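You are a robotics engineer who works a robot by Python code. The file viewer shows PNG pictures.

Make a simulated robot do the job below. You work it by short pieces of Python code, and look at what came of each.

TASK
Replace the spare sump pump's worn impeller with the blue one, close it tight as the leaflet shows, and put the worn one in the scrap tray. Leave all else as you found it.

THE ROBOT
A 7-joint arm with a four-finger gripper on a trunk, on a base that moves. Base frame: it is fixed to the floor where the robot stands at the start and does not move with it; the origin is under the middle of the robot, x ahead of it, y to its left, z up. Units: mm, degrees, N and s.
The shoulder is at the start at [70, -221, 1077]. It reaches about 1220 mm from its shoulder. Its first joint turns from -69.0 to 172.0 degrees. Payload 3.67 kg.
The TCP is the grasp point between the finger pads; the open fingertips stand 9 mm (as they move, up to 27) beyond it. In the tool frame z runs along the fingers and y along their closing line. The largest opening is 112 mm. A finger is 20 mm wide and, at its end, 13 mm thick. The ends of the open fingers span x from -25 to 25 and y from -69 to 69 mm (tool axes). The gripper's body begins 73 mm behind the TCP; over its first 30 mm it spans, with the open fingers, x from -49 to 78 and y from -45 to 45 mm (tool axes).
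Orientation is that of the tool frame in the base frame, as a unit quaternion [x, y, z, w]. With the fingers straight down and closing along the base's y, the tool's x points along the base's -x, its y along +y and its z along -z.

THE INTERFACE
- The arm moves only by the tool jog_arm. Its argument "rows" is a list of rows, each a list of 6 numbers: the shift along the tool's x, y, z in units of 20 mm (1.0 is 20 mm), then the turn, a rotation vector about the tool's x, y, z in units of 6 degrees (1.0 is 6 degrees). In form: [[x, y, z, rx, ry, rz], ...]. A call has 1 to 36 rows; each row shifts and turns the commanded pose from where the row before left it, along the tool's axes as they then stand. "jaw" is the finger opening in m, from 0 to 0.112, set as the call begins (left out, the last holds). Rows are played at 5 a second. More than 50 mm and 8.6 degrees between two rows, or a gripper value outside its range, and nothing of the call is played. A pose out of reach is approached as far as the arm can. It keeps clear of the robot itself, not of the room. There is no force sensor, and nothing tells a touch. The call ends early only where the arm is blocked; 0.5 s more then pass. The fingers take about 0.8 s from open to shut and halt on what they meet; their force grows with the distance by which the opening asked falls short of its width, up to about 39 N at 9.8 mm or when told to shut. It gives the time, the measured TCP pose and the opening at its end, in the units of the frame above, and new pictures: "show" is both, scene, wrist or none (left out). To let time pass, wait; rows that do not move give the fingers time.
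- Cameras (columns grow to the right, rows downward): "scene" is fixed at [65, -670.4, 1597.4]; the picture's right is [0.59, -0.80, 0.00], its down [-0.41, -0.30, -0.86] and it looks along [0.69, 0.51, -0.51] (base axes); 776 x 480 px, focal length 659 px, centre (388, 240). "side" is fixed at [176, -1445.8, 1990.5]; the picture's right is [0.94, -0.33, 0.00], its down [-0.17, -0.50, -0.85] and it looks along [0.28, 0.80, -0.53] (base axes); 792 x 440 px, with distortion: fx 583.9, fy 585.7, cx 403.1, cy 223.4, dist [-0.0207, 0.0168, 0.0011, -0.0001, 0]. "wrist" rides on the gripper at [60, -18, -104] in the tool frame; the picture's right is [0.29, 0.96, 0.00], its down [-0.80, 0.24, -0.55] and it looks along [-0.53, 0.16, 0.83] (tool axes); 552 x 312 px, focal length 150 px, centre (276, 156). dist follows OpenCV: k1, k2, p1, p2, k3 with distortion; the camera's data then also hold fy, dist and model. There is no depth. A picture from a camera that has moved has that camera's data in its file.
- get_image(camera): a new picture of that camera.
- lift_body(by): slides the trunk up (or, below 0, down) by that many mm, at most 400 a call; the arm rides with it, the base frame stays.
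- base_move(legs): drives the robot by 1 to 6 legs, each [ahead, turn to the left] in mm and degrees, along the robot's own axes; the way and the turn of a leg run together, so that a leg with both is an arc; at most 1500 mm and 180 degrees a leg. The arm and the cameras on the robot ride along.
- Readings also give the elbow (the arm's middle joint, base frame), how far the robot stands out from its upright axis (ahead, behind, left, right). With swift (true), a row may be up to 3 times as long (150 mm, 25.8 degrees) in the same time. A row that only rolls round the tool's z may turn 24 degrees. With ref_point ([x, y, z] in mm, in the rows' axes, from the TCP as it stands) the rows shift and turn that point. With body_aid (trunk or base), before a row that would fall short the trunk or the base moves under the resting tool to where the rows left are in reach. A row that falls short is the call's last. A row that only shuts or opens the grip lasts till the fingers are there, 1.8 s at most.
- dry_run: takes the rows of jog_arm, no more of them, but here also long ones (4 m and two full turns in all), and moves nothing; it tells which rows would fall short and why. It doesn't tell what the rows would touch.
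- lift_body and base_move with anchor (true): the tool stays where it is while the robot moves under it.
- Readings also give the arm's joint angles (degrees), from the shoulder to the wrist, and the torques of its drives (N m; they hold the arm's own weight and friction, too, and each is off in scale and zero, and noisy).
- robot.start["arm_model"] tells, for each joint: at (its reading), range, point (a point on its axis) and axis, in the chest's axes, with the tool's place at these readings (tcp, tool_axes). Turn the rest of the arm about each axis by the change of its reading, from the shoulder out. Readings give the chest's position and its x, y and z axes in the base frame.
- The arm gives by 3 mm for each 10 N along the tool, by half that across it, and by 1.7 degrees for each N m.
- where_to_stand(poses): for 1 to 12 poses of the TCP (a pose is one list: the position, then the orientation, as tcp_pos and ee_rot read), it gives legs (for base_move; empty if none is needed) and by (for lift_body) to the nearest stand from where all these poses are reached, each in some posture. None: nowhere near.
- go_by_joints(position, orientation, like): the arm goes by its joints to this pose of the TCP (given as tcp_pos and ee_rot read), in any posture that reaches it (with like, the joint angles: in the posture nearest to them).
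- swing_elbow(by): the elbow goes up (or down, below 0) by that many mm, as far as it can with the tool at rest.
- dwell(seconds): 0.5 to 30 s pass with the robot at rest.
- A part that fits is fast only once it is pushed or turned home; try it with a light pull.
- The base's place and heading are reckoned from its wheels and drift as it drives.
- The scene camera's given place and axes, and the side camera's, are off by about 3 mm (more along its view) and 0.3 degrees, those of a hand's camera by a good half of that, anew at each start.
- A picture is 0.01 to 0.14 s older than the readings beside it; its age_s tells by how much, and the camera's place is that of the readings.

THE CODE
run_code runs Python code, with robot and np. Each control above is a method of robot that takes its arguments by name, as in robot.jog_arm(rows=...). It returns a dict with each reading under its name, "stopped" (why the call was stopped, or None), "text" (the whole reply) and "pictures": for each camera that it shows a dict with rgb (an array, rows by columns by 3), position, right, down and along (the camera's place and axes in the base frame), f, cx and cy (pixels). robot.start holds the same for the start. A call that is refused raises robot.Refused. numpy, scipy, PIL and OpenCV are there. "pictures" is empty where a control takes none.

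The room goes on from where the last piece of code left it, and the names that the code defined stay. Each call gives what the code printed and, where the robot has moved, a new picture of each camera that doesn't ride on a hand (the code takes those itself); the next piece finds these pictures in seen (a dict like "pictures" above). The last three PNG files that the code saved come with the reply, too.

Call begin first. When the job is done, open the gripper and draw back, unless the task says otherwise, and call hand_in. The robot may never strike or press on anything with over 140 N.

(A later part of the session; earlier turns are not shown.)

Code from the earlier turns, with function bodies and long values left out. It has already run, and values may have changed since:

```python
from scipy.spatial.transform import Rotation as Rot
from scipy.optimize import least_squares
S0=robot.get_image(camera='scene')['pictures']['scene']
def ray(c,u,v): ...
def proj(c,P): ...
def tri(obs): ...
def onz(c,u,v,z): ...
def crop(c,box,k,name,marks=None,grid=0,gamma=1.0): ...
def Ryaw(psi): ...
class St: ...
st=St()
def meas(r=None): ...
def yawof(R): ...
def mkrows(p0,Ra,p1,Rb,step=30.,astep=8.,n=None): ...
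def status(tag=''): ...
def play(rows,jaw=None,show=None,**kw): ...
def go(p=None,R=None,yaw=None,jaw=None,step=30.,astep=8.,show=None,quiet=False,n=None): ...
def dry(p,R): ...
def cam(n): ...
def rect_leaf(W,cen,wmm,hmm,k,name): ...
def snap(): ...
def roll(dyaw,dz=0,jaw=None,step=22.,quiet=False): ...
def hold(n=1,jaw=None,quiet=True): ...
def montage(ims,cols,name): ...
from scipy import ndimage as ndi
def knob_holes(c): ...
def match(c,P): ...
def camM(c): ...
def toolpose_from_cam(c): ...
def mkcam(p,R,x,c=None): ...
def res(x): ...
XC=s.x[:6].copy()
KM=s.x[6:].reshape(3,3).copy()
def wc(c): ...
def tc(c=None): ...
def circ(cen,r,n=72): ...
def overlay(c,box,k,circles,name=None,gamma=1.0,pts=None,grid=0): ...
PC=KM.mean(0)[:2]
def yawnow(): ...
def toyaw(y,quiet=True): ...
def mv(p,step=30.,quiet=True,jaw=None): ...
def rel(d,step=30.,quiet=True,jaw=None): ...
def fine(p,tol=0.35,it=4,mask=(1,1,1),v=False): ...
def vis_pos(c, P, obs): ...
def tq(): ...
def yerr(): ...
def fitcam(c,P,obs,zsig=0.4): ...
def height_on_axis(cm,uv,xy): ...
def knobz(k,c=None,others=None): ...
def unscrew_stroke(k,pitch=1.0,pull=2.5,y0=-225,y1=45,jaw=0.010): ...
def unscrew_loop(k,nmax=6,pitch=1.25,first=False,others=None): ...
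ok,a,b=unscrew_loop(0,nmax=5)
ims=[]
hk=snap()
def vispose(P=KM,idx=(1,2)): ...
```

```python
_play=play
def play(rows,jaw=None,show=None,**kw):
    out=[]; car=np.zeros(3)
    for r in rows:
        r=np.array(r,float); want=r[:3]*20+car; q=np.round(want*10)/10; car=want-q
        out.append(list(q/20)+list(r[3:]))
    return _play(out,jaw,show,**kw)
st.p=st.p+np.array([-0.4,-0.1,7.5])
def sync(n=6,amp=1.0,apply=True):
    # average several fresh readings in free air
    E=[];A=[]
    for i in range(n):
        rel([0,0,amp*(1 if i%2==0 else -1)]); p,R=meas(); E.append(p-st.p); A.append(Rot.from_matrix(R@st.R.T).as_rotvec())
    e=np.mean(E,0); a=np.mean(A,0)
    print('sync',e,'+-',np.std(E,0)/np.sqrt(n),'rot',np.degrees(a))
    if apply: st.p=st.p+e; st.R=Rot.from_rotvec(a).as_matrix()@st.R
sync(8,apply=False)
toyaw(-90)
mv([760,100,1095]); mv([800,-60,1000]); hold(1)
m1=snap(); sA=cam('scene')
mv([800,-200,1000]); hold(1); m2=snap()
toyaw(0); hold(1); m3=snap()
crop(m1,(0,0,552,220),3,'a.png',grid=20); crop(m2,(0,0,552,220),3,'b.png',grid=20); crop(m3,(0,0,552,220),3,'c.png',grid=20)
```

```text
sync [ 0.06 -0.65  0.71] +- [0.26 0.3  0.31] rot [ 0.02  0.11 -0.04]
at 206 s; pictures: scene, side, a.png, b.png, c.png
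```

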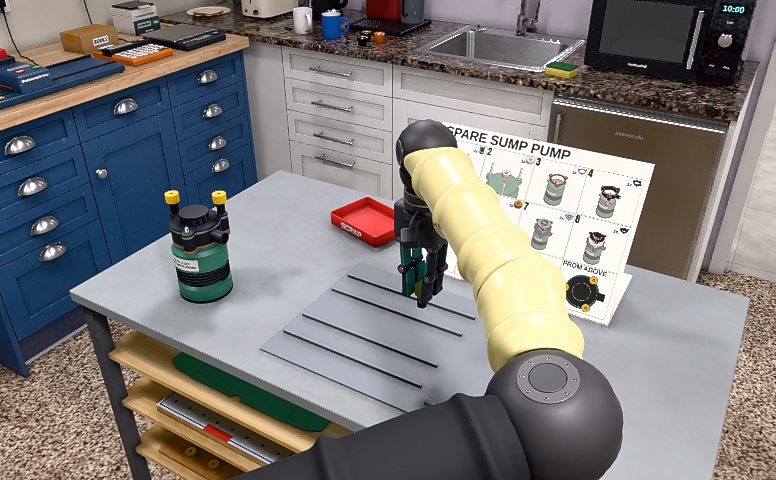

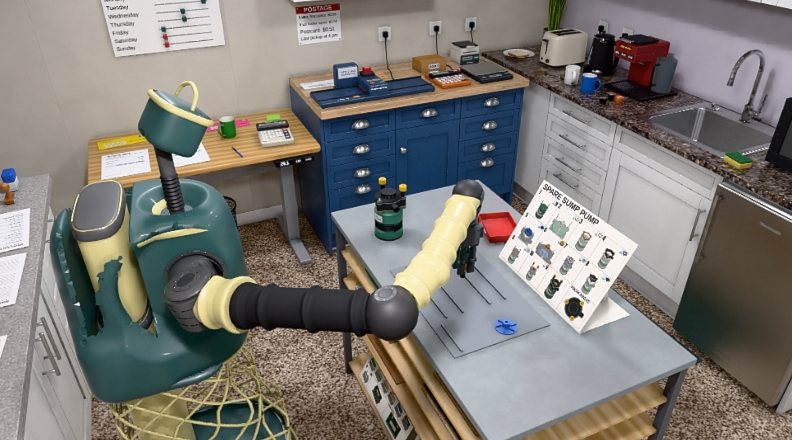

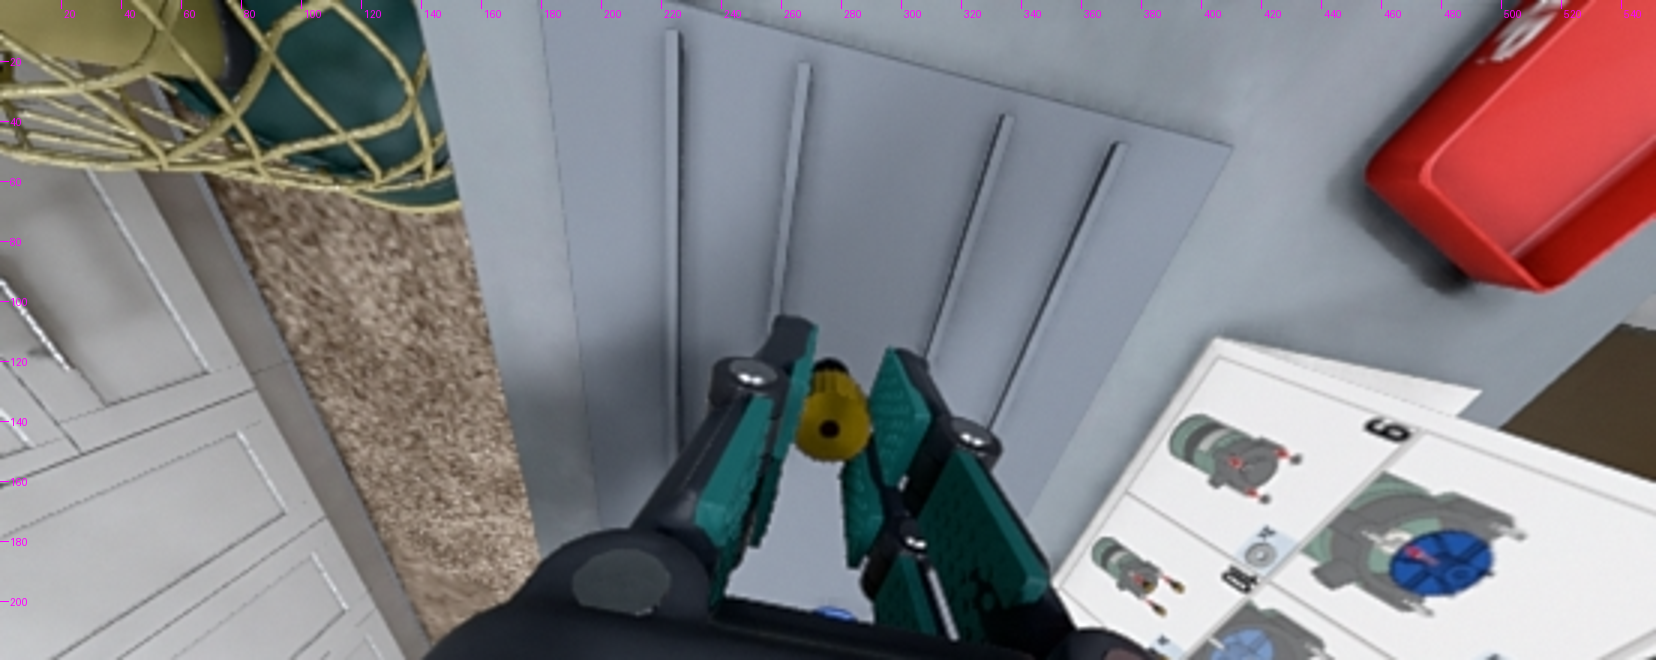

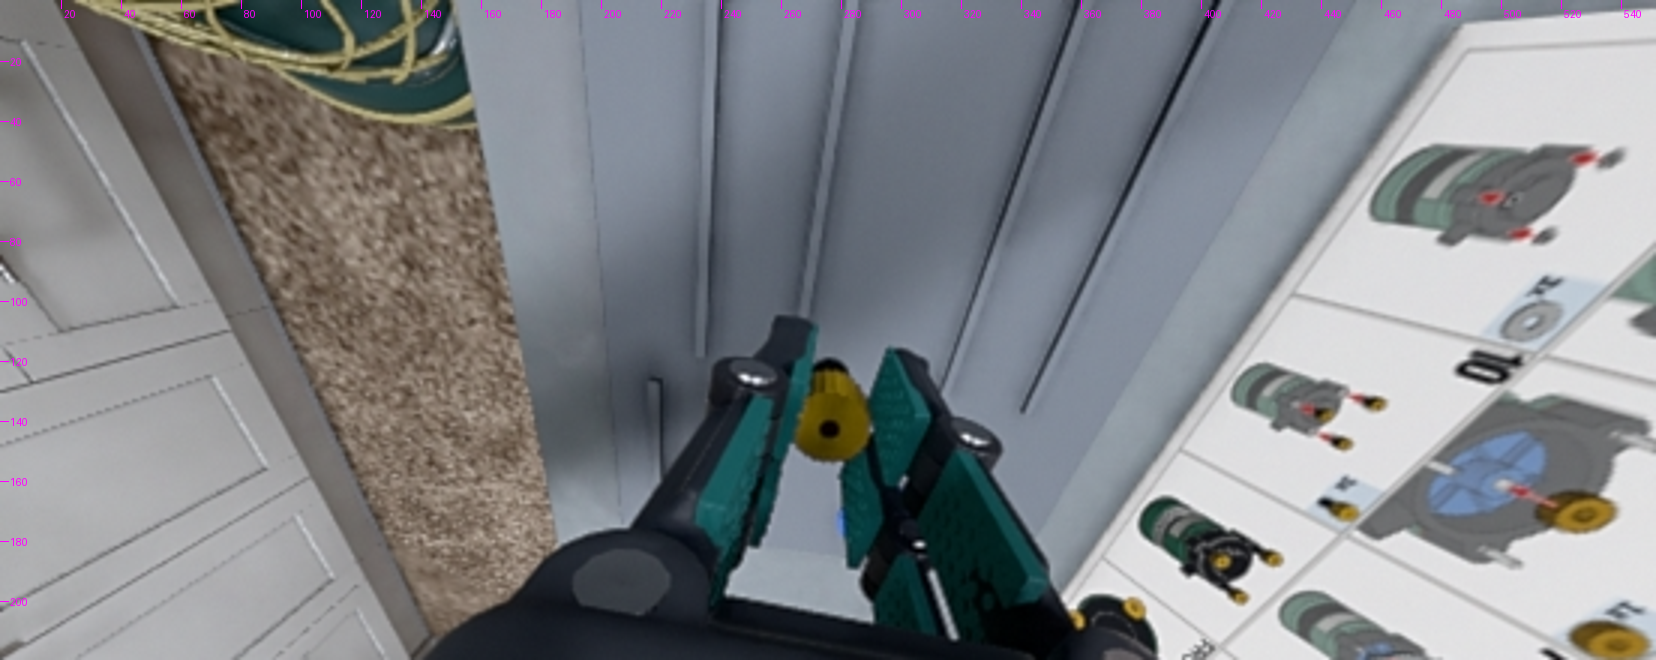

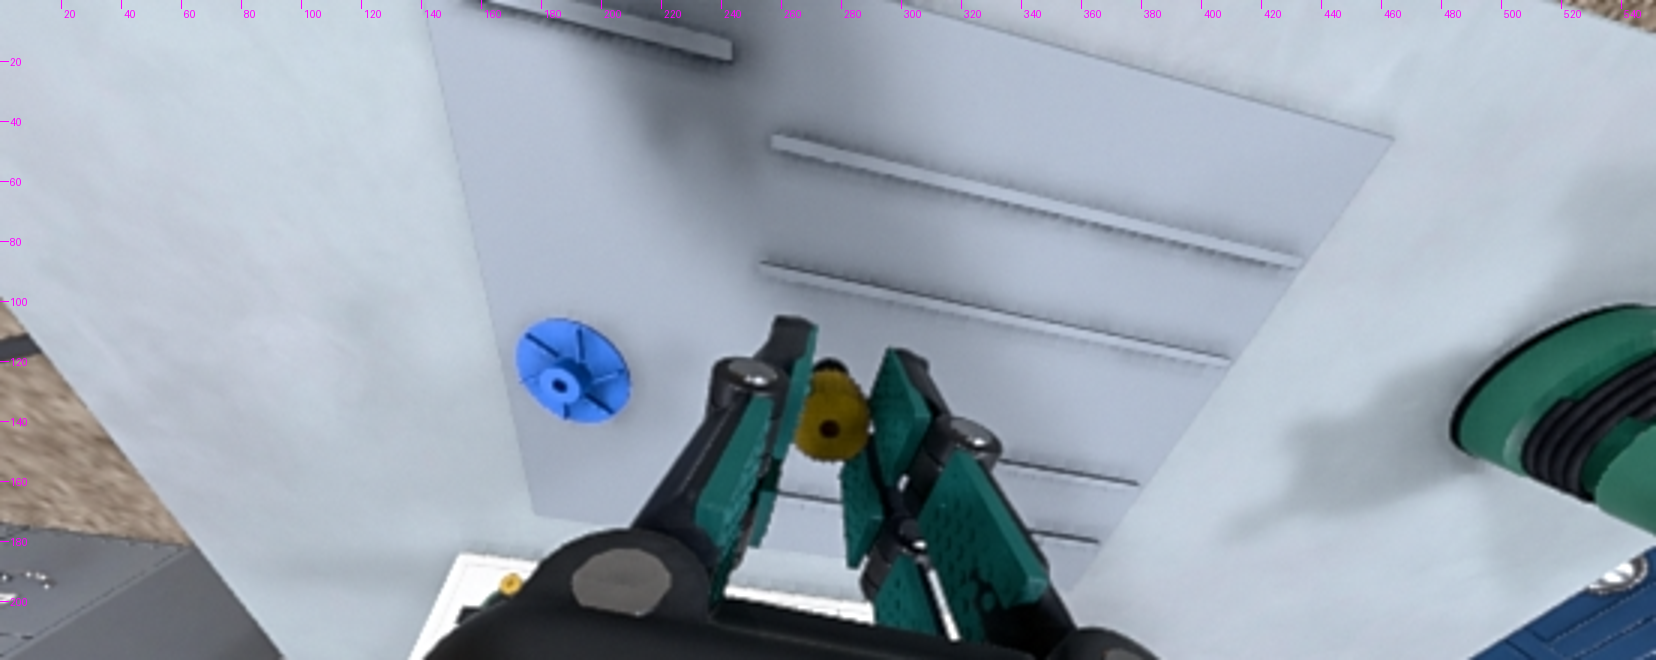

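```python
def px(x,y,k=3,o=(0,0)): return (o[0]+x/k-.5,o[1]+y/k-.5)
RB={}
for n,a,b in [('r4a',(673,31),(1301,262)),('r3a',(806,64),(1229,360)),('r2a',(1008,115),(1139,481)),('r1a',(1121,143),(1099,539))]:
    t=tri([(wc(m1),*px(*a)),(wc(m3),*px(*b))]); RB[n]=t[0]; print(n,t)
print(tri([(wc(m2),*px(701,357)),(wc(m3),*px(772,141))]))
print('imp',onz(wc(m3),*px(559,386),860), tri([(wc(m3),*px(559,386)),(S0,515.9,351.1)]))
def touch(zmin,step=0.8,v=True,confirm=2):
    # go down in steps until the reading no longer follows
    prev=meas()[0]; n=0; log=[]
    while st.p[2]-step>=zmin-1e-6:
        rel([0,0,-step]); p=meas()[0]; d=p-prev; prev=p
        fro=abs(d[2])<0.35 and np.abs(d[:2]).max()<0.45
        log.append((round(st.p[2],1),round(p[2]-st.p[2],1),'F' if fro else ''))
        n=n+1 if fro else 0
        if n>=confirm or p[2]-st.p[2]>3.2:
            if v: print(log)
            return True
    if v: print(log)
    return False
toyaw(-90)
KP=[np.array([887.,15]),np.array([896.,-65]),np.array([904.,-145])]
mv([*KP[0],960]); mv([*KP[0],905],step=12); hold(1); sync(6,apply=False)
print(touch(885)); status()
k1=snap(); crop(k1,(180,60,380,210),5,'a.png',gamma=.7)
```

```text
r4a (array([704.44,  30.3 , 847.54]), [array([0.14, 0.09]), array([ 0.13, -0.09])])
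r3a (array([759.75,  36.4 , 844.99]), [array([-0.29, -0.2 ]), array([-0.23,  0.19])])
r2a (array([853.1 ,  46.25, 840.9 ]), [array([-0.85, -0.53]), array([-0.41,  0.54])])
r1a (array([909.49,  51.82, 841.51]), [array([-1.03, -0.55]), array([-0.33,  0.62])])
(array([ 732.09, -248.62,  844.86]), [array([0.05, 0.04]), array([ 0.05, -0.07])])
imp [ 880.77 -341.66  860.  ] (array([ 875.38, -336.77,  872.14]), [array([-0.69,  0.77]), array([-0.75,  0.71])])
sync [-0.11 -1.06  0.44] +- [0.36 0.28 0.18] rot [-0.    0.16 -0.  ]
[(np.float64(904.2), np.float64(0.8), ''), (np.float64(903.4), np.float64(1.1), ''), (np.float64(902.6), np.float64(1.2), ''), (np.float64(901.8), np.float64(-0.6), ''), (np.float64(901.0), np.float64(-0.2), ''), (np.float64(900.2), np.float64(-0.0), ''), (np.float64(899.4), np.float64(1.0), 'F'), (np.float64(898.6), np.float64(0.1), ''), (np.float64(897.8), np.float64(0.5), ''), (np.float64(897.0), np.float64(0.5), ''), (np.float64(896.2), np.float64(1.1), 'F'), (np.float64(895.4), np.float64(1.8), ''), (np.float64(894.6), np.float64(2.6), 'F'), (np.float64(893.8), np.float64(3.4), 'F')]
True
 t=220.5 p [887.2  13.  897.2] err [ 0.16 -1.98  3.39] yaw -90.0 rerr [-0. -0. -0.] w 21.9 j7 -37.2 stop None
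at 221 s; pictures: scene, side, a.png
```

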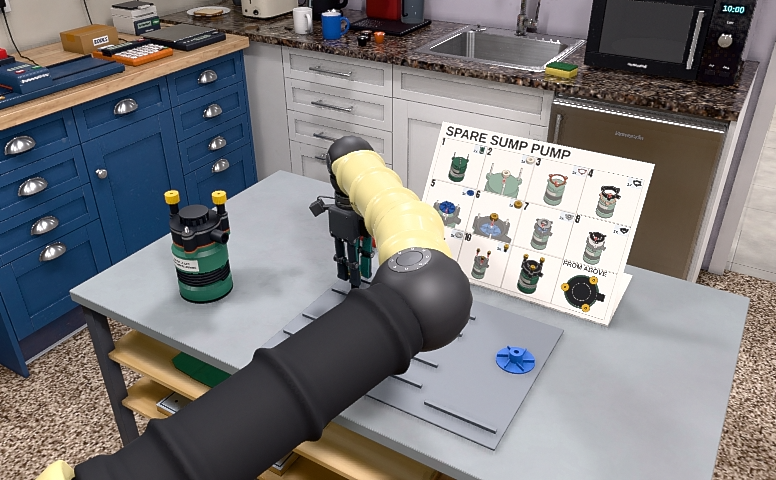

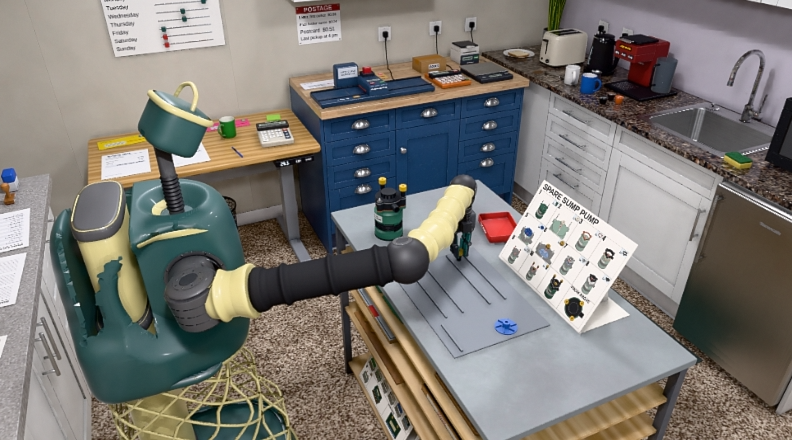

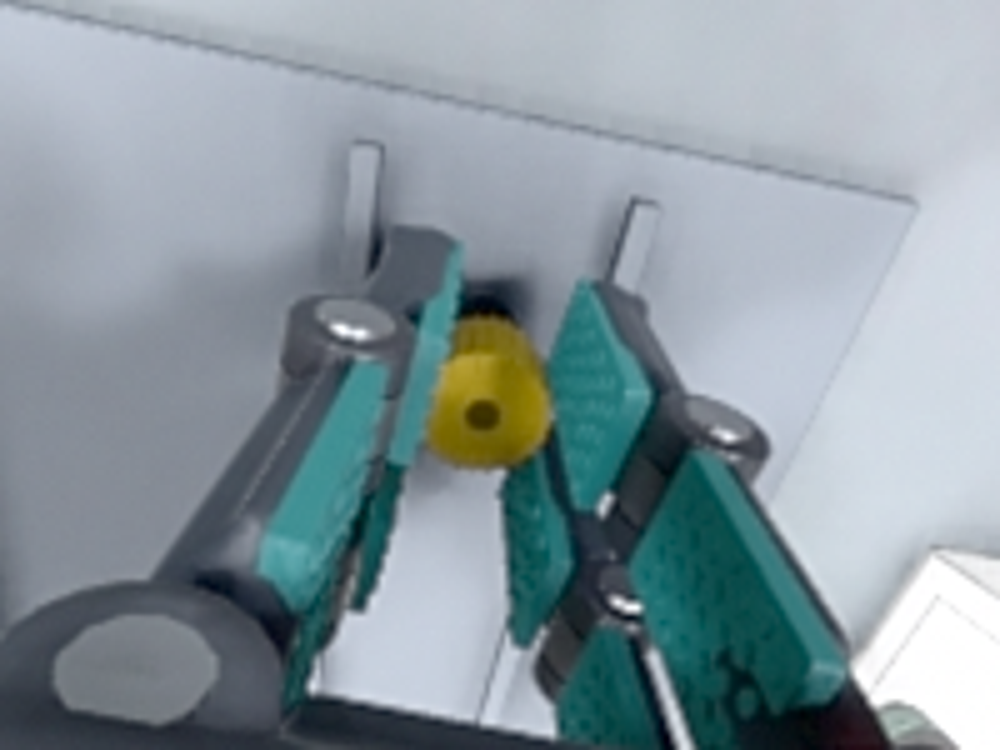

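```python
st.p=st.p+np.array([0,-0.7,0.5])
rel([0,0,896.6-st.p[2]]); hold(3,jaw=0.020); hold(3,jaw=0.028); hold(3,jaw=0.045)
k2=snap()
rel([0,0,45],step=12); hold(1); k3=snap()
print(knob_holes(k1),knob_holes(k2),knob_holes(k3))
h2=knob_holes(k2)[0]; h3=knob_holes(k3)[0]
mv([800,100,1100]); toyaw(-225); mv([KM[1,0],KM[1,1],1085]); hold(1); c1=snap()
print(match(wc(c1),KM)-proj(wc(c1),KM))
montage([crop(c,(200,60,360,200),4,None,gamma=.8) for c in (k2,k3)],2,'a.png')
overlay(wc(c1),(180,0,400,210),5,[(k,12.5,0) for k in KM[1:]]+[(np.r_[KM[0,:2],991],9,1)],'b.png',gamma=.8);
```

```text
[(np.float64(281.53370766473006), np.float64(136.51689169790592), np.float64(36.50594841207994))] [(np.float64(276.07198082936156), np.float64(142.513040883653), np.float64(29.500339593014516))] [(np.float64(276.7174167955354), np.float64(124.41130283258885), np.float64(16.848278785000577))]
[[  nan   nan]
 [-0.34 -0.46]
 [ 2.3  -9.3 ]]
at 231 s; pictures: scene, side, a.png, b.png
```

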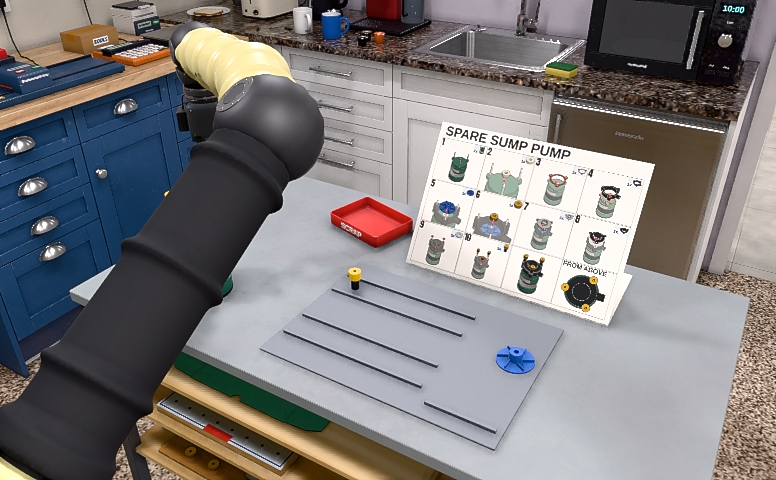

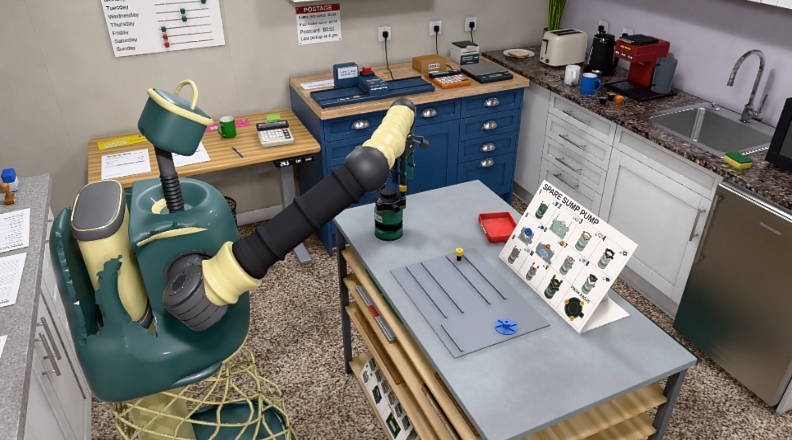

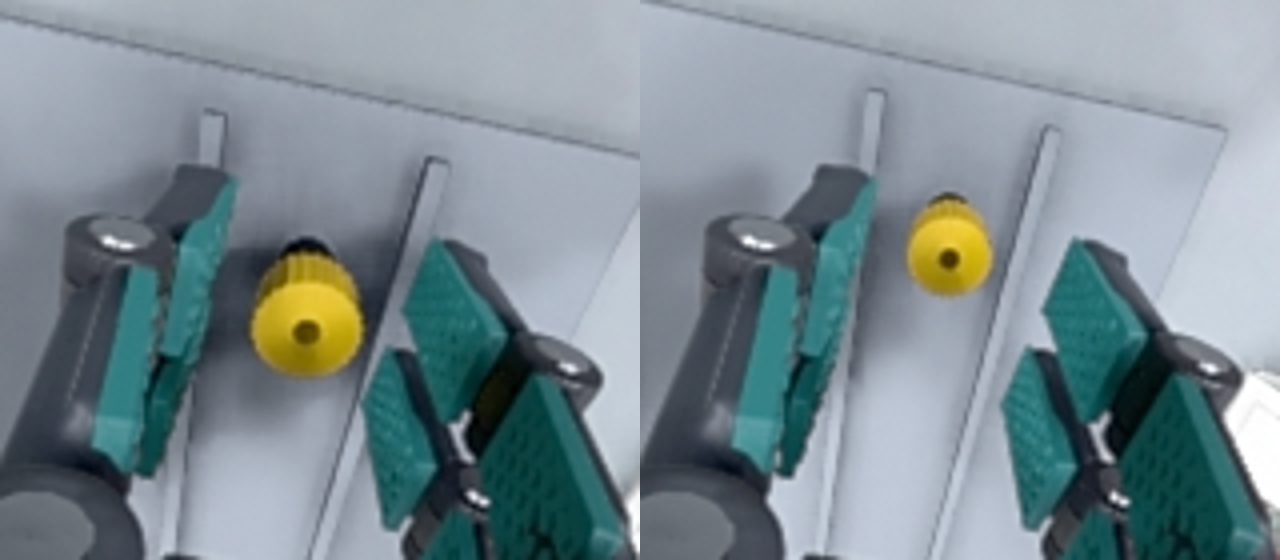

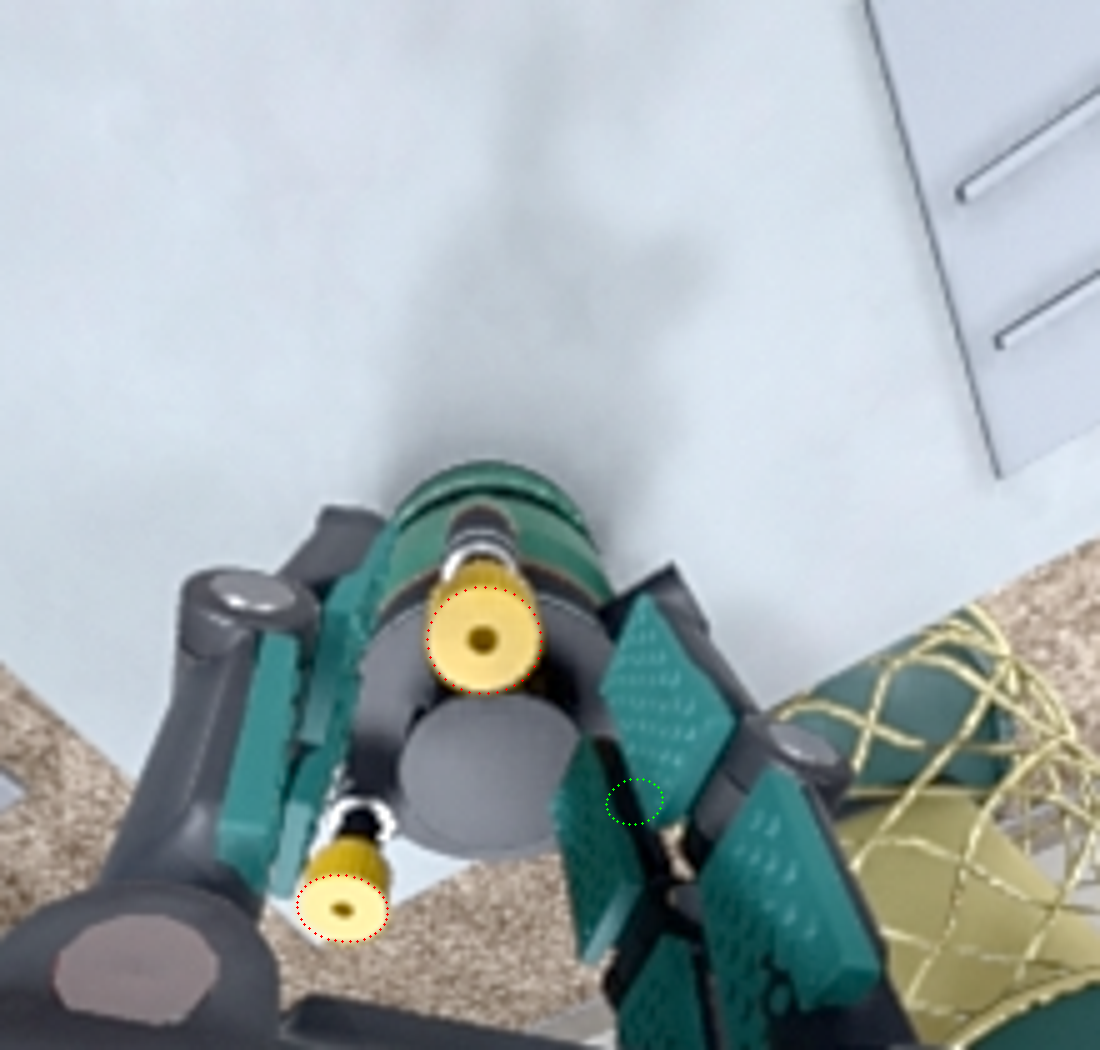

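```python
def touch(zmin,step=0.8,v=True,confirm=2):
    prev=meas()[0]; n=0; log=[]; ok=False
    while st.p[2]-step>=zmin-1e-6:
        rel([0,0,-step]); p=meas()[0]; d=p-prev; prev=p
        fro=abs(d[2])<0.3 and np.abs(d[:2]).max()<0.45
        log.append('%.1f:%+.1f%s'%(st.p[2],p[2]-st.p[2],'F' if fro else ''))
        n=n+1 if fro else 0
        if n>=confirm or p[2]-st.p[2]>3.2: ok=True; break
    if v: print(' '.join(log))
    return ok
def take_knob(k):
    mv([KM[k,0],KM[k,1],1046],step=10); hold(1)
    c=snap(); print('resid',(match(wc(c),KM)-proj(wc(c),KM))[k])
    for i in range(8):
        a,b=unscrew_stroke(k,pitch=1.0)
        if b['pm'][2]-a['pm'][2]>0.9 and i>=3: print('FREE'); return True
        rel([0,0,-2.5]); hold(3,jaw=0.04)
    return False
if take_knob(1):
    ims=[]
    for d in (4,12,14):
        rel([0,0,d],step=3); status(); ims.append(cam('scene'))
    hk=snap()
    montage([crop(c,(155,160,245,260),4,None,gamma=.7) for c in ims]+[crop(hk,(235,80,325,180),4,None,gamma=.7)],4,'a.png')
```

```text
resid [-1.17 -0.54]
turned 270 w 22.4 22.0 e0 [ 0.35  0.02 -1.71] e1 [ 0.35  0.02 -4.21] dtq [ 2.53 -0.05  2.44 -0.58]
turned 540 w 22.4 22.0 e0 [-0.15  0.42  1.39] e1 [-0.15  0.42 -1.11] dtq [ 5.48  0.85  3.56 -0.89]
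turned 810 w 21.8 21.8 e0 [ 0.05 -0.68  0.69] e1 [ 0.15 -0.68 -1.81] dtq [ 5.63  2.24  4.28 -1.  ]
turned 1080 w 22.1 22.1 e0 [ 0.15 -0.28 -1.01] e1 [ 0.15 -0.28 -3.51] dtq [3.84 0.79 3.47 1.12]
turned 1350 w 22.1 22.1 e0 [ 0.45 -1.98 -0.81] e1 [ 0.55 -1.88 -3.31] dtq [ 4.43  1.32  2.9  -1.24]
turned 1620 w 22.7 22.3 e0 [-0.25  0.42 -0.81] e1 [ 0.15 -0.68 -1.81] dtq [ 1.06 -0.61 -0.56  0.82]
FREE
 t=288.8 p [ 764.2  232.3 1056.5] err [ 0.85 -0.68 -0.21] yaw 44.7 rerr [-0.09  0.21 -0.33] w 22.3 j7 -153.7 stop None
 t=289.9 p [ 764.7  233.4 1068.5] err [ 1.35  0.42 -0.21] yaw 44.7 rerr [-0.09  0.21 -0.33] w 22.3 j7 -153.9 stop None
 t=291.2 p [ 764.5  232.2 1081.4] err [ 1.15 -0.78 -1.31] yaw 44.7 rerr [-0.09  0.21 -0.33] w 22.3 j7 -154.2 stop None
at 291 s; pictures: scene, side, a.png
```

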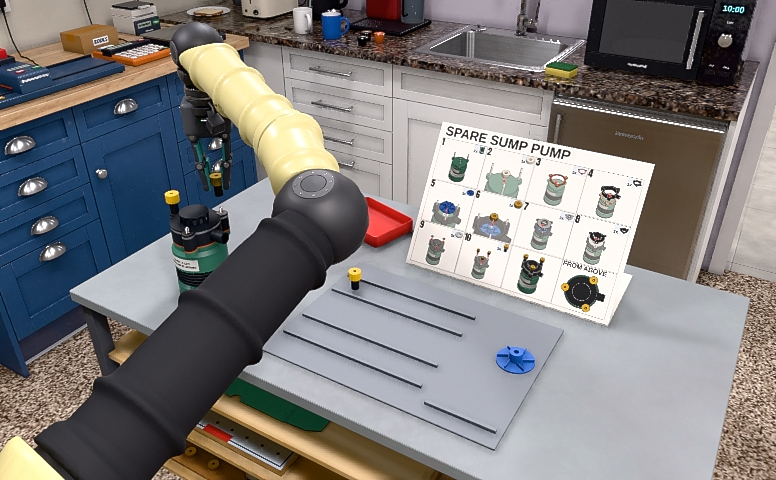

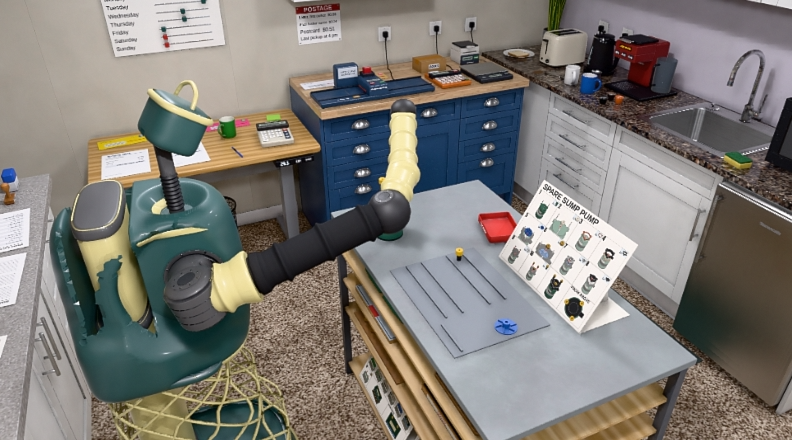

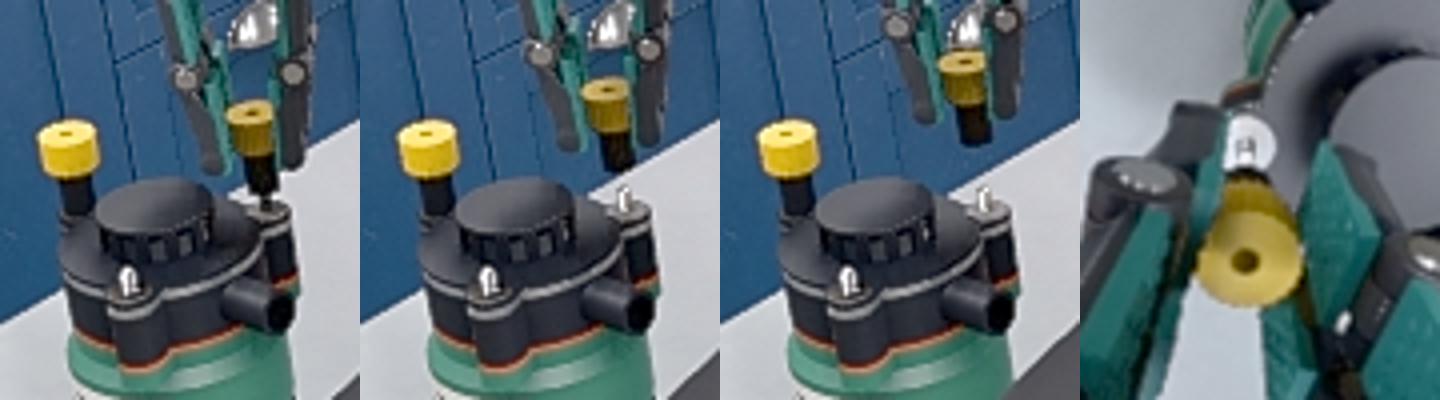

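```python
KS={0:dict(open=k2,up=k3)}
def park_knob(k):
    mv([st.p[0],st.p[1],1095]); mv([830,100,1095]); toyaw(-90); mv([*KP[k],960]); mv([*KP[k],902],step=12); hold(1)
    assert touch(889)
    z=meas()[0][2]; rel([0,0,z-0.6-st.p[2]]); hold(3,jaw=0.020); hold(3,jaw=0.028); hold(3,jaw=0.045)
    a=snap(); rel([0,0,45],step=12); hold(1); b=snap(); KS[k]=dict(open=a,up=b); print('placed at',a['pc'],knob_holes(a))
park_knob(1)
mv([800,100,1100]); toyaw(-225); mv([KM[2,0],KM[2,1],1085]); hold(1)
if take_knob(2):
    ims=[]
    for d in (4,12,14):
        rel([0,0,d],step=3); status(); ims.append(cam('scene'))
    hk=snap()
    montage([crop(c,(155,160,245,260),4,None,gamma=.7) for c in ims]+[crop(hk,(235,80,325,180),4,None,gamma=.7)],4,'a.png')
```

```text
901.2:+0.5 900.4:-0.6 899.6:-0.1 898.8:+0.5F 898.0:-0.0 897.2:+1.2 896.4:-0.1 895.6:+0.7 894.8:+1.2 894.0:+0.8 893.2:+1.3 892.4:+0.1 891.6:+0.9F 890.8:+2.7 890.0:+3.5F
placed at [896.03 -65.02 892.91] [(np.float64(300.53619955435266), np.float64(30.171930539922478), np.float64(112.25474710294652)), (np.float64(275.6867291073887), np.float64(145.10774046669104), np.float64(33.08821759556019))]
resid [ 1.27 -0.1 ]
turned 270 w 21.8 21.8 e0 [ 1.53 -0.35  0.09] e1 [ 1.63 -0.25 -2.41] dtq [ 4.74 -1.45  3.44 -0.64]
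turned 540 w 22.0 22.0 e0 [0.73 0.55 0.09] e1 [ 0.73  0.55 -2.41] dtq [ 3.91  0.9   4.23 -1.88]
turned 810 w 22.4 22.4 e0 [ 0.63  1.45 -1.11] e1 [ 0.63  1.45 -3.61] dtq [ 5.19  0.78  3.29 -1.97]
turned 1080 w 22.4 22.0 e0 [ 2.03 -0.25  0.79] e1 [ 2.13 -0.15 -1.71] dtq [ 4.15  0.7   2.48 -2.55]
turned 1350 w 22.1 22.1 e0 [ 0.43 -0.55  0.39] e1 [ 0.43 -0.55 -2.01] dtq [ 2.36  0.41  2.13 -0.75]
turned 1620 w 22.2 22.2 e0 [ 0.13  0.75 -1.11] e1 [ 1.93  1.55 -0.51] dtq [-1.26  0.95  0.69 -1.12]
FREE
 t=374.6 p [ 713.4  306.7 1054.8] err [ 1.13  1.45 -1.91] yaw 44.8 rerr [ 0.06  0.15 -0.23] w 22.2 j7 -147.4 stop None
 t=375.8 p [ 714.6  307.1 1068.9] err [2.33 1.85 0.19] yaw 44.4 rerr [ 0.21  0.09 -0.59] w 22.2 j7 -147.8 stop None
 t=377.2 p [ 713.2  306.6 1083.8] err [0.93 1.35 1.09] yaw 44.6 rerr [ 0.12  0.3  -0.44] w 22.2 j7 -148.0 stop None
at 377 s; pictures: scene, side, a.png
```

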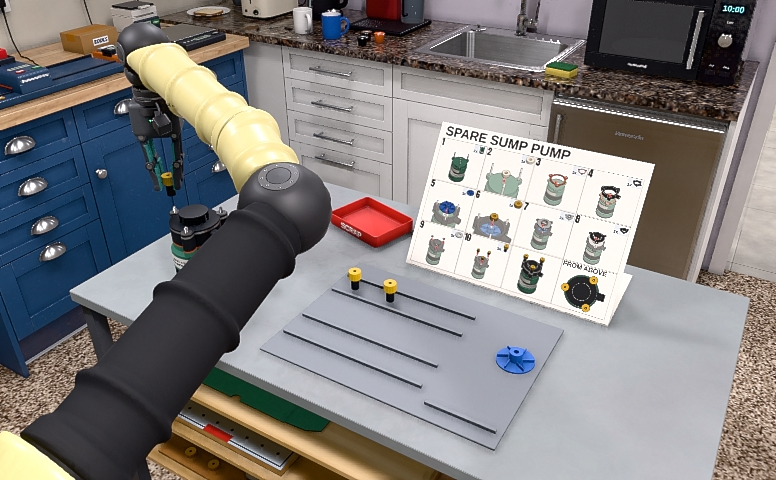

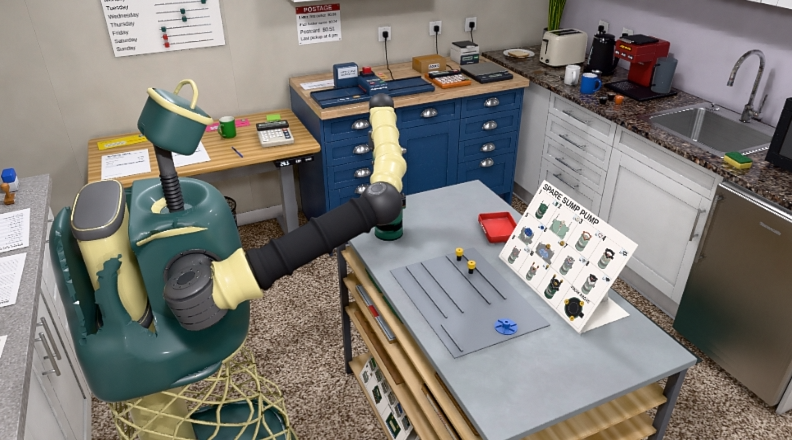

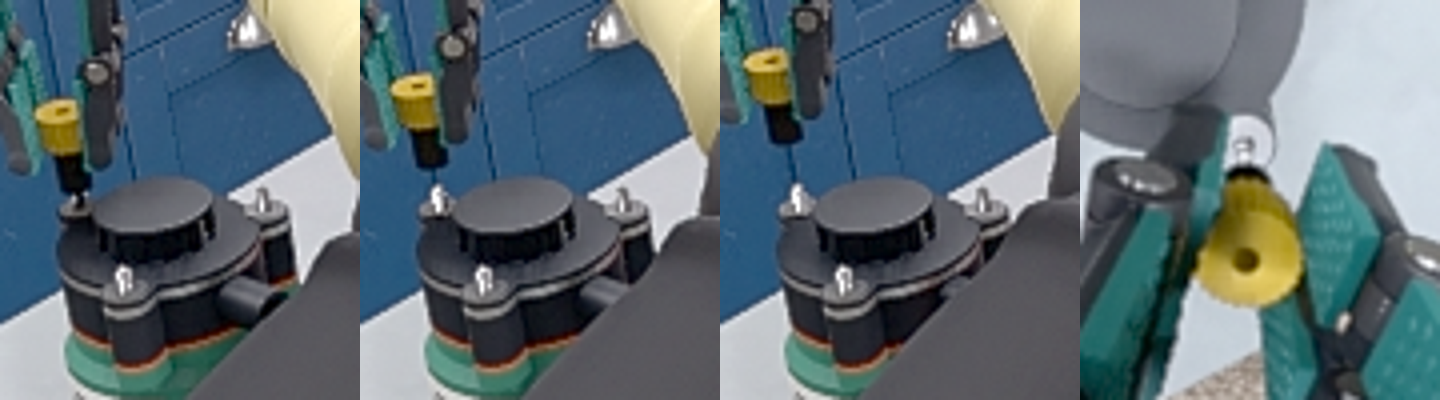

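```python
def play(rows,jaw=None,show=None,**kw):
    out=[]; car=np.zeros(3); R=st.R.copy()
    for r in rows:
        r=np.array(r,float); want=R@r[:3]*20+car; q=np.round(want*10)/10; car=want-q
        out.append(list(R.T@q/20)+list(r[3:])); R=R@Rot.from_rotvec(np.radians(r[3:]*6)).as_matrix()
    return _play(out,jaw,show,**kw)
rel([0,0,10]); sync(8)
park_knob(2)
mv([800,100,1070],jaw=0.112); mv([PC[0],PC[1],1045]); sync(8)
sv=[]
for y in (-225,-165,-105,-45,15):
    toyaw(y); hold(1); sv.append(snap())
S1=cam('scene')
cs=[(np.r_[k[:2],991],9,0) for k in KM]+[(np.r_[PC,1009],27,1)]
montage([overlay(wc(c),(210,60,350,180),4,cs,gamma=.7) for c in sv],3,'a.png')
crop(S1,(160,195,240,260),14,'b.png',gamma=.6,grid=10);
```

```text
sync [ 1.15  1.14 -0.26] +- [0.1  0.11 0.17] rot [ 0.14  0.12 -0.44]
901.2:+2.4 900.4:+2.8 899.6:+3.1 898.8:+2.5 898.0:+2.8 897.2:+2.0 896.4:+2.9 895.6:+1.8 894.8:+2.5 894.0:+2.9 893.2:+4.1
placed at [ 904.03 -145.01  896.65] [(np.float64(297.15191322651634), np.float64(29.0645516640569), np.float64(101.65617586323239)), (np.float64(275.14060911388776), np.float64(141.30711682113602), np.float64(29.72679305311081)), (np.float64(512.0831382324482), np.float64(276.07998986491464), np.float64(80.25714057691883))]
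sync [-0.15 -0.86  0.11] +- [0.14 0.31 0.27] rot [-0.24 -0.08  0.05]
at 417 s; pictures: scene, side, a.png, b.png
```

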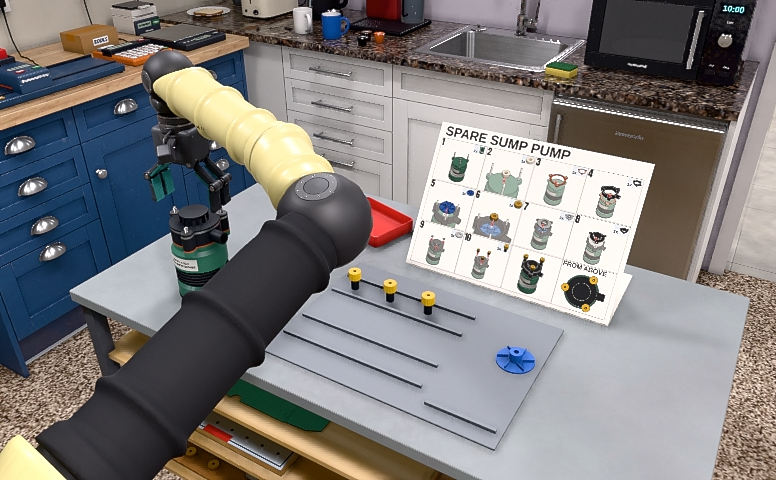

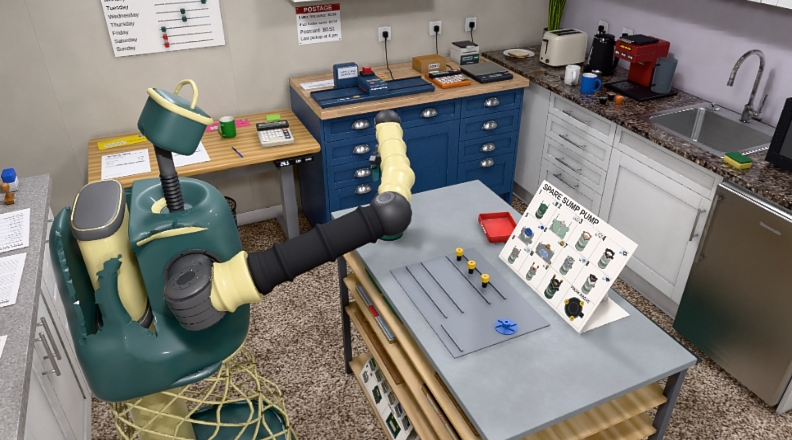

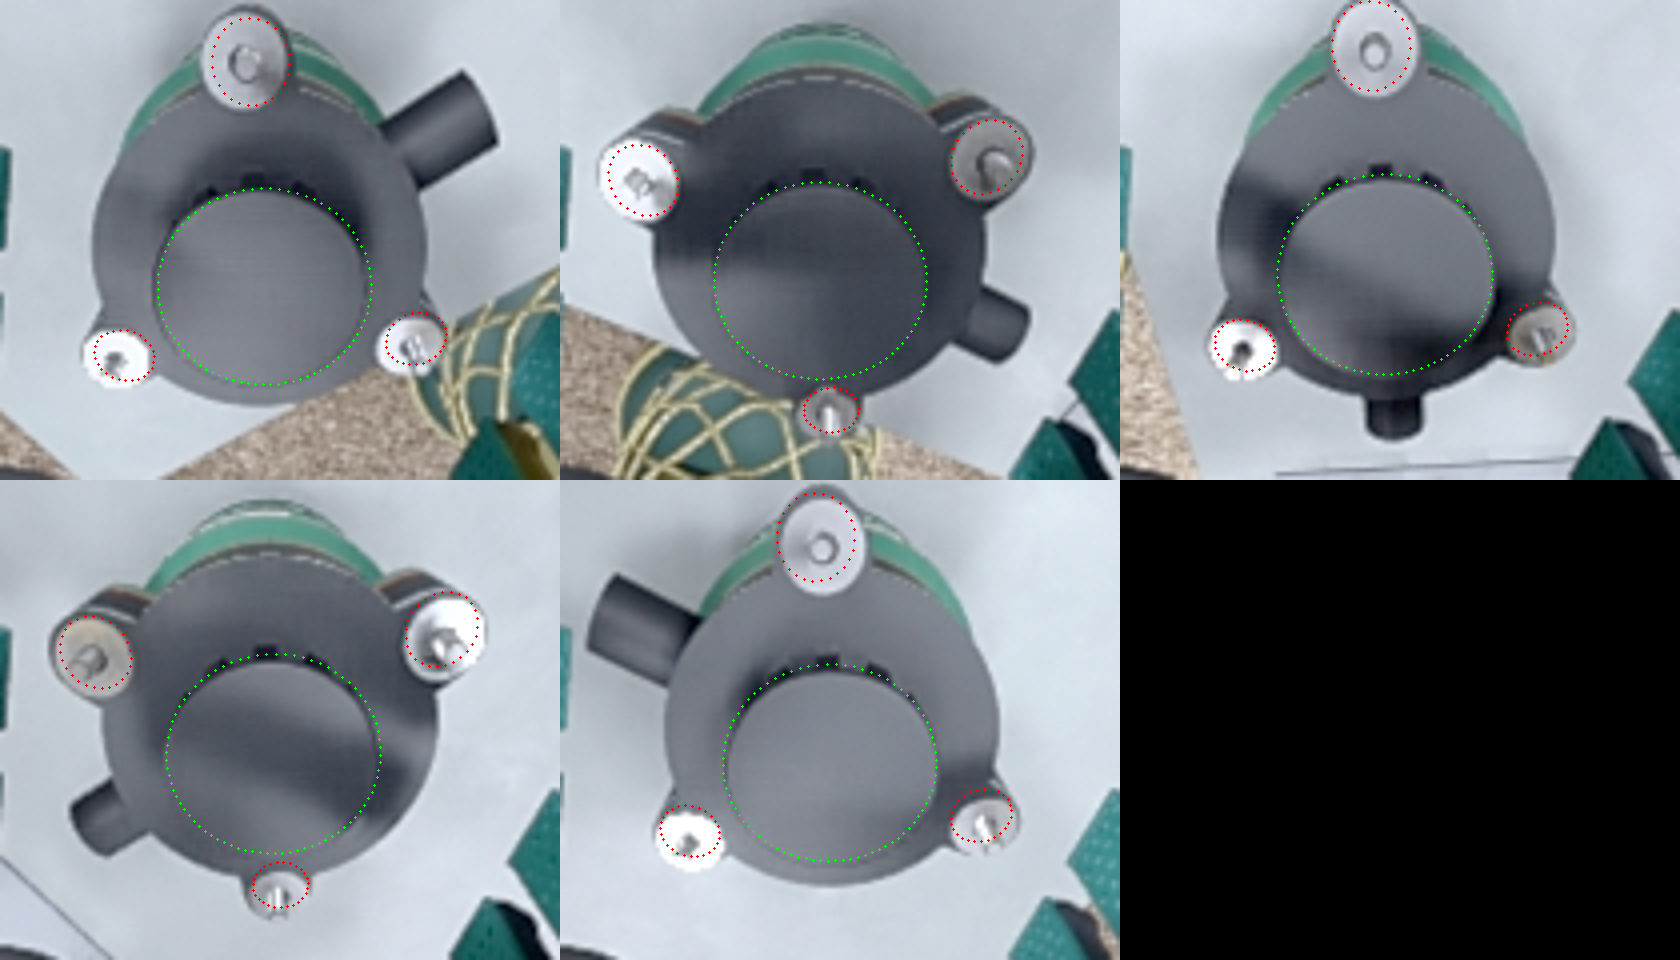

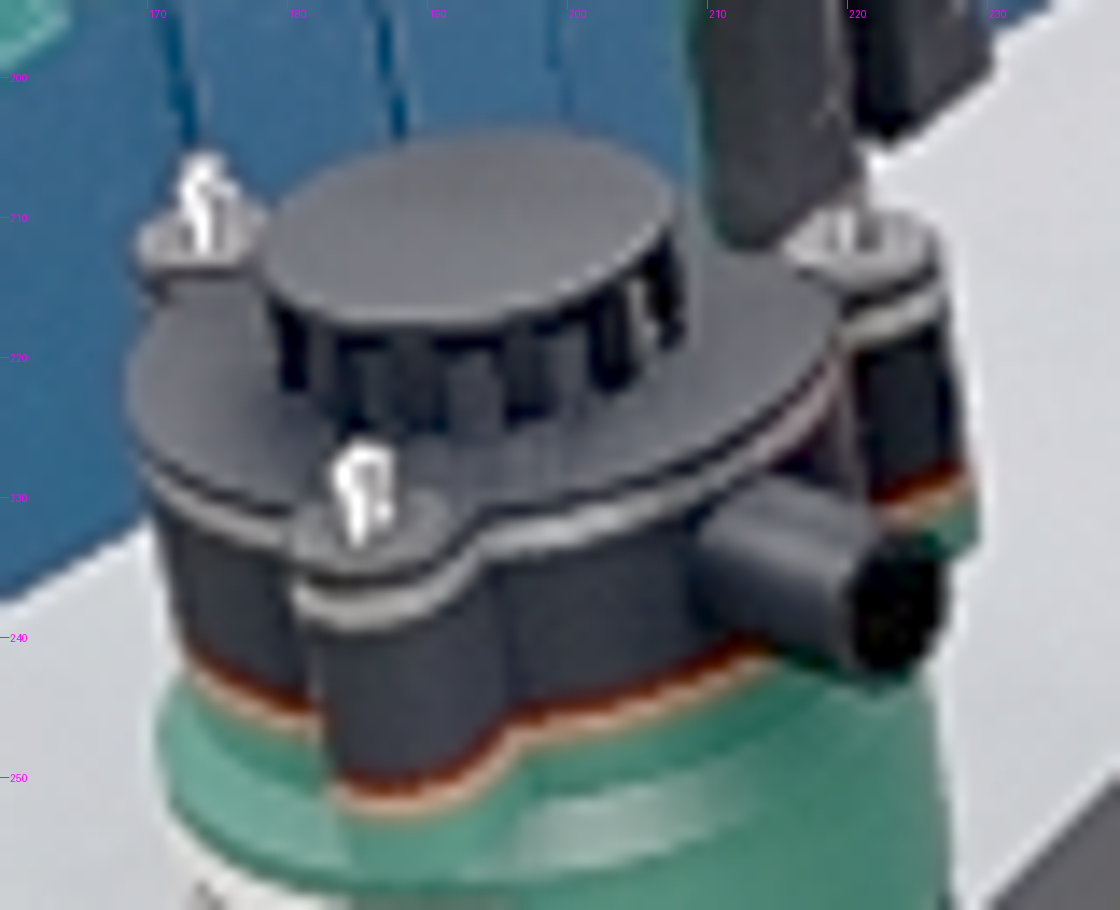

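```python
def samp(img,uv):
    return np.stack([ndi.map_coordinates(img[...,i],[uv[...,1],uv[...,0]],order=3,mode='nearest') for i in range(img.shape[2])],-1)
def edges(c,cen,r,srch=2.5,n=48,amin=8,angs=None,sign=0,chan=None):
    img=c['rgb'].astype(float)
    if chan is not None: img=(img@np.array(chan,float))[...,None]
    a=np.linspace(0,2*np.pi,n,endpoint=False) if angs is None else np.radians(angs)
    D=np.stack([np.cos(a),np.sin(a),0*a],1); cen=np.array(cen,float)
    p0=proj(c,cen+r*D); t=proj(c,cen+r*D+0.1*np.stack([-np.sin(a),np.cos(a),0*a],1))-p0
    nn=np.stack([t[:,1],-t[:,0]],1); nn/=np.linalg.norm(nn,axis=1)[:,None]
    nn*=np.sign(((proj(c,cen+(r+.1)*D)-p0)*nn).sum(1))[:,None]
    s=np.arange(-srch-.5,srch+.51,.125); uv=p0[:,None]+s[None,:,None]*nn[:,None]
    I=samp(img,uv); G=I[:,8:]-I[:,:-8]; ss=s[4:-4]
    g=np.linalg.norm(G,axis=2)/np.sqrt(img.shape[2]) if sign==0 else sign*G.mean(2)
    i=g.argmax(1); ok=(i>0)&(i<len(ss)-1)&(g.max(1)>amin)&(p0[:,0]>3)&(p0[:,1]>3)&(p0[:,0]<img.shape[1]-3)&(p0[:,1]<img.shape[0]-3)
    return (p0+ss[i][:,None]*nn)[ok], g.max(1)[ok]
def onzv(c,uv,z):
    x=(uv[:,0]-c['cx'])/c['f']; y=(uv[:,1]-c['cy'])/c['f']
    d=np.array(c['along'])+x[:,None]*np.array(c['right'])+y[:,None]*np.array(c['down'])
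    return np.array(c['position'])+d*((z-c['position'][2])/d[:,2])[:,None]
def fitcircle(cams,cen,r,fixz=False,fixr=False,srch=(3,2,1.2),**kw):
    x=np.r_[cen,r].astype(float); x0=x.copy()
    for s_ in srch:
        E=[edges(c,x[:3],x[3],s_,**kw)[0] for c in cams]
        def f(x):
            o=[np.linalg.norm(onzv(c,e,x[2])[:,:2]-x[:2],axis=1)-x[3] for c,e in zip(cams,E) if len(e)]
            return np.concatenate(o+[[(x[2]-x0[2])*(30 if fixz else .001),(x[3]-x0[3])*(30 if fixr else .001)]])
        s=least_squares(f,x,loss='cauchy',f_scale=0.4); x=s.x
    return x,np.median(abs(s.fun)),len(s.fun)
def wca(c): return mkcam((c['pm']+c['pc'])/2,c['Rm'],XC,c)
cams=[wca(c) for c in sv]
print('cap',fitcircle(cams,np.r_[PC,1010],27,amin=4))
print('rim',fitcircle(cams,np.r_[PC,991],45))
for k in range(3): print('washer',k,fitcircle(cams,np.r_[KM[k,:2],993],10))
```

```text
cap (array([ 717.15,  254.86, 1011.39,   26.53]), np.float64(0.28740727694598434), 209)
rim (array([717.09, 255.05, 992.86,  46.31]), np.float64(0.3276156733164086), 185)
washer 0 (array([675.73, 226.81, 995.51,   9.71]), np.float64(0.257685226207629), 225)
washer 1 (array([763.68, 233.75, 995.91,   9.94]), np.float64(0.2805825487416236), 218)
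washer 2 (array([713.09, 305.87, 995.67,   9.68]), np.float64(0.248576174959803), 232)
at 417 s; pictures: none, as the robot has not moved
```

```python
PC=np.array([717.15,254.8])
ang=np.degrees(np.arctan2(*(KM[:,:2]-KM[:,:2].mean(0)).T[::-1])); print(ang)
YC=float(np.mean([(a-90+60)%120-60 for a in ang])); print('YC',YC)
toyaw(YC); mv([*PC,1050],jaw=0.063); hold(3); sync(8,apply=False)
mv([*PC,1024],step=6); hold(1); cA=snap(); status()
hold(5,jaw=0.044); cB=snap(); status('grip'); sB=cam('scene')
cs=[(np.r_[k[:2],995.6],10,0) for k in KM]+[(np.r_[PC,1011.4],26.5,1)]
montage([overlay(wca(c),(180,50,380,210),4,cs,gamma=.7) for c in (cA,cB)],2,'a.png')
crop(sB,(150,170,250,270),8,'b.png',gamma=.6,grid=10);
```

```text
[-144.54  -24.71   95.35]
YC 5.364440288931168
sync [ 1.45 -0.05  0.16] +- [0.27 0.19 0.13] rot [ 0.1  -0.22  0.02]
 t=424.3 p [ 717.6  255.3 1024.6] err [0.43 0.47 0.64] yaw 5.4 rerr [ 0.13 -0.22  0.02] w 62.3 j7 -108.0 stop None
grip t=425.7 p [ 718.2  255.5 1023.9] err [ 1.03  0.67 -0.06] yaw 5.4 rerr [-0.1  -0.23  0.02] w 51.5 j7 -108.0 stop None
at 426 s; pictures: scene, side, a.png, b.png
```

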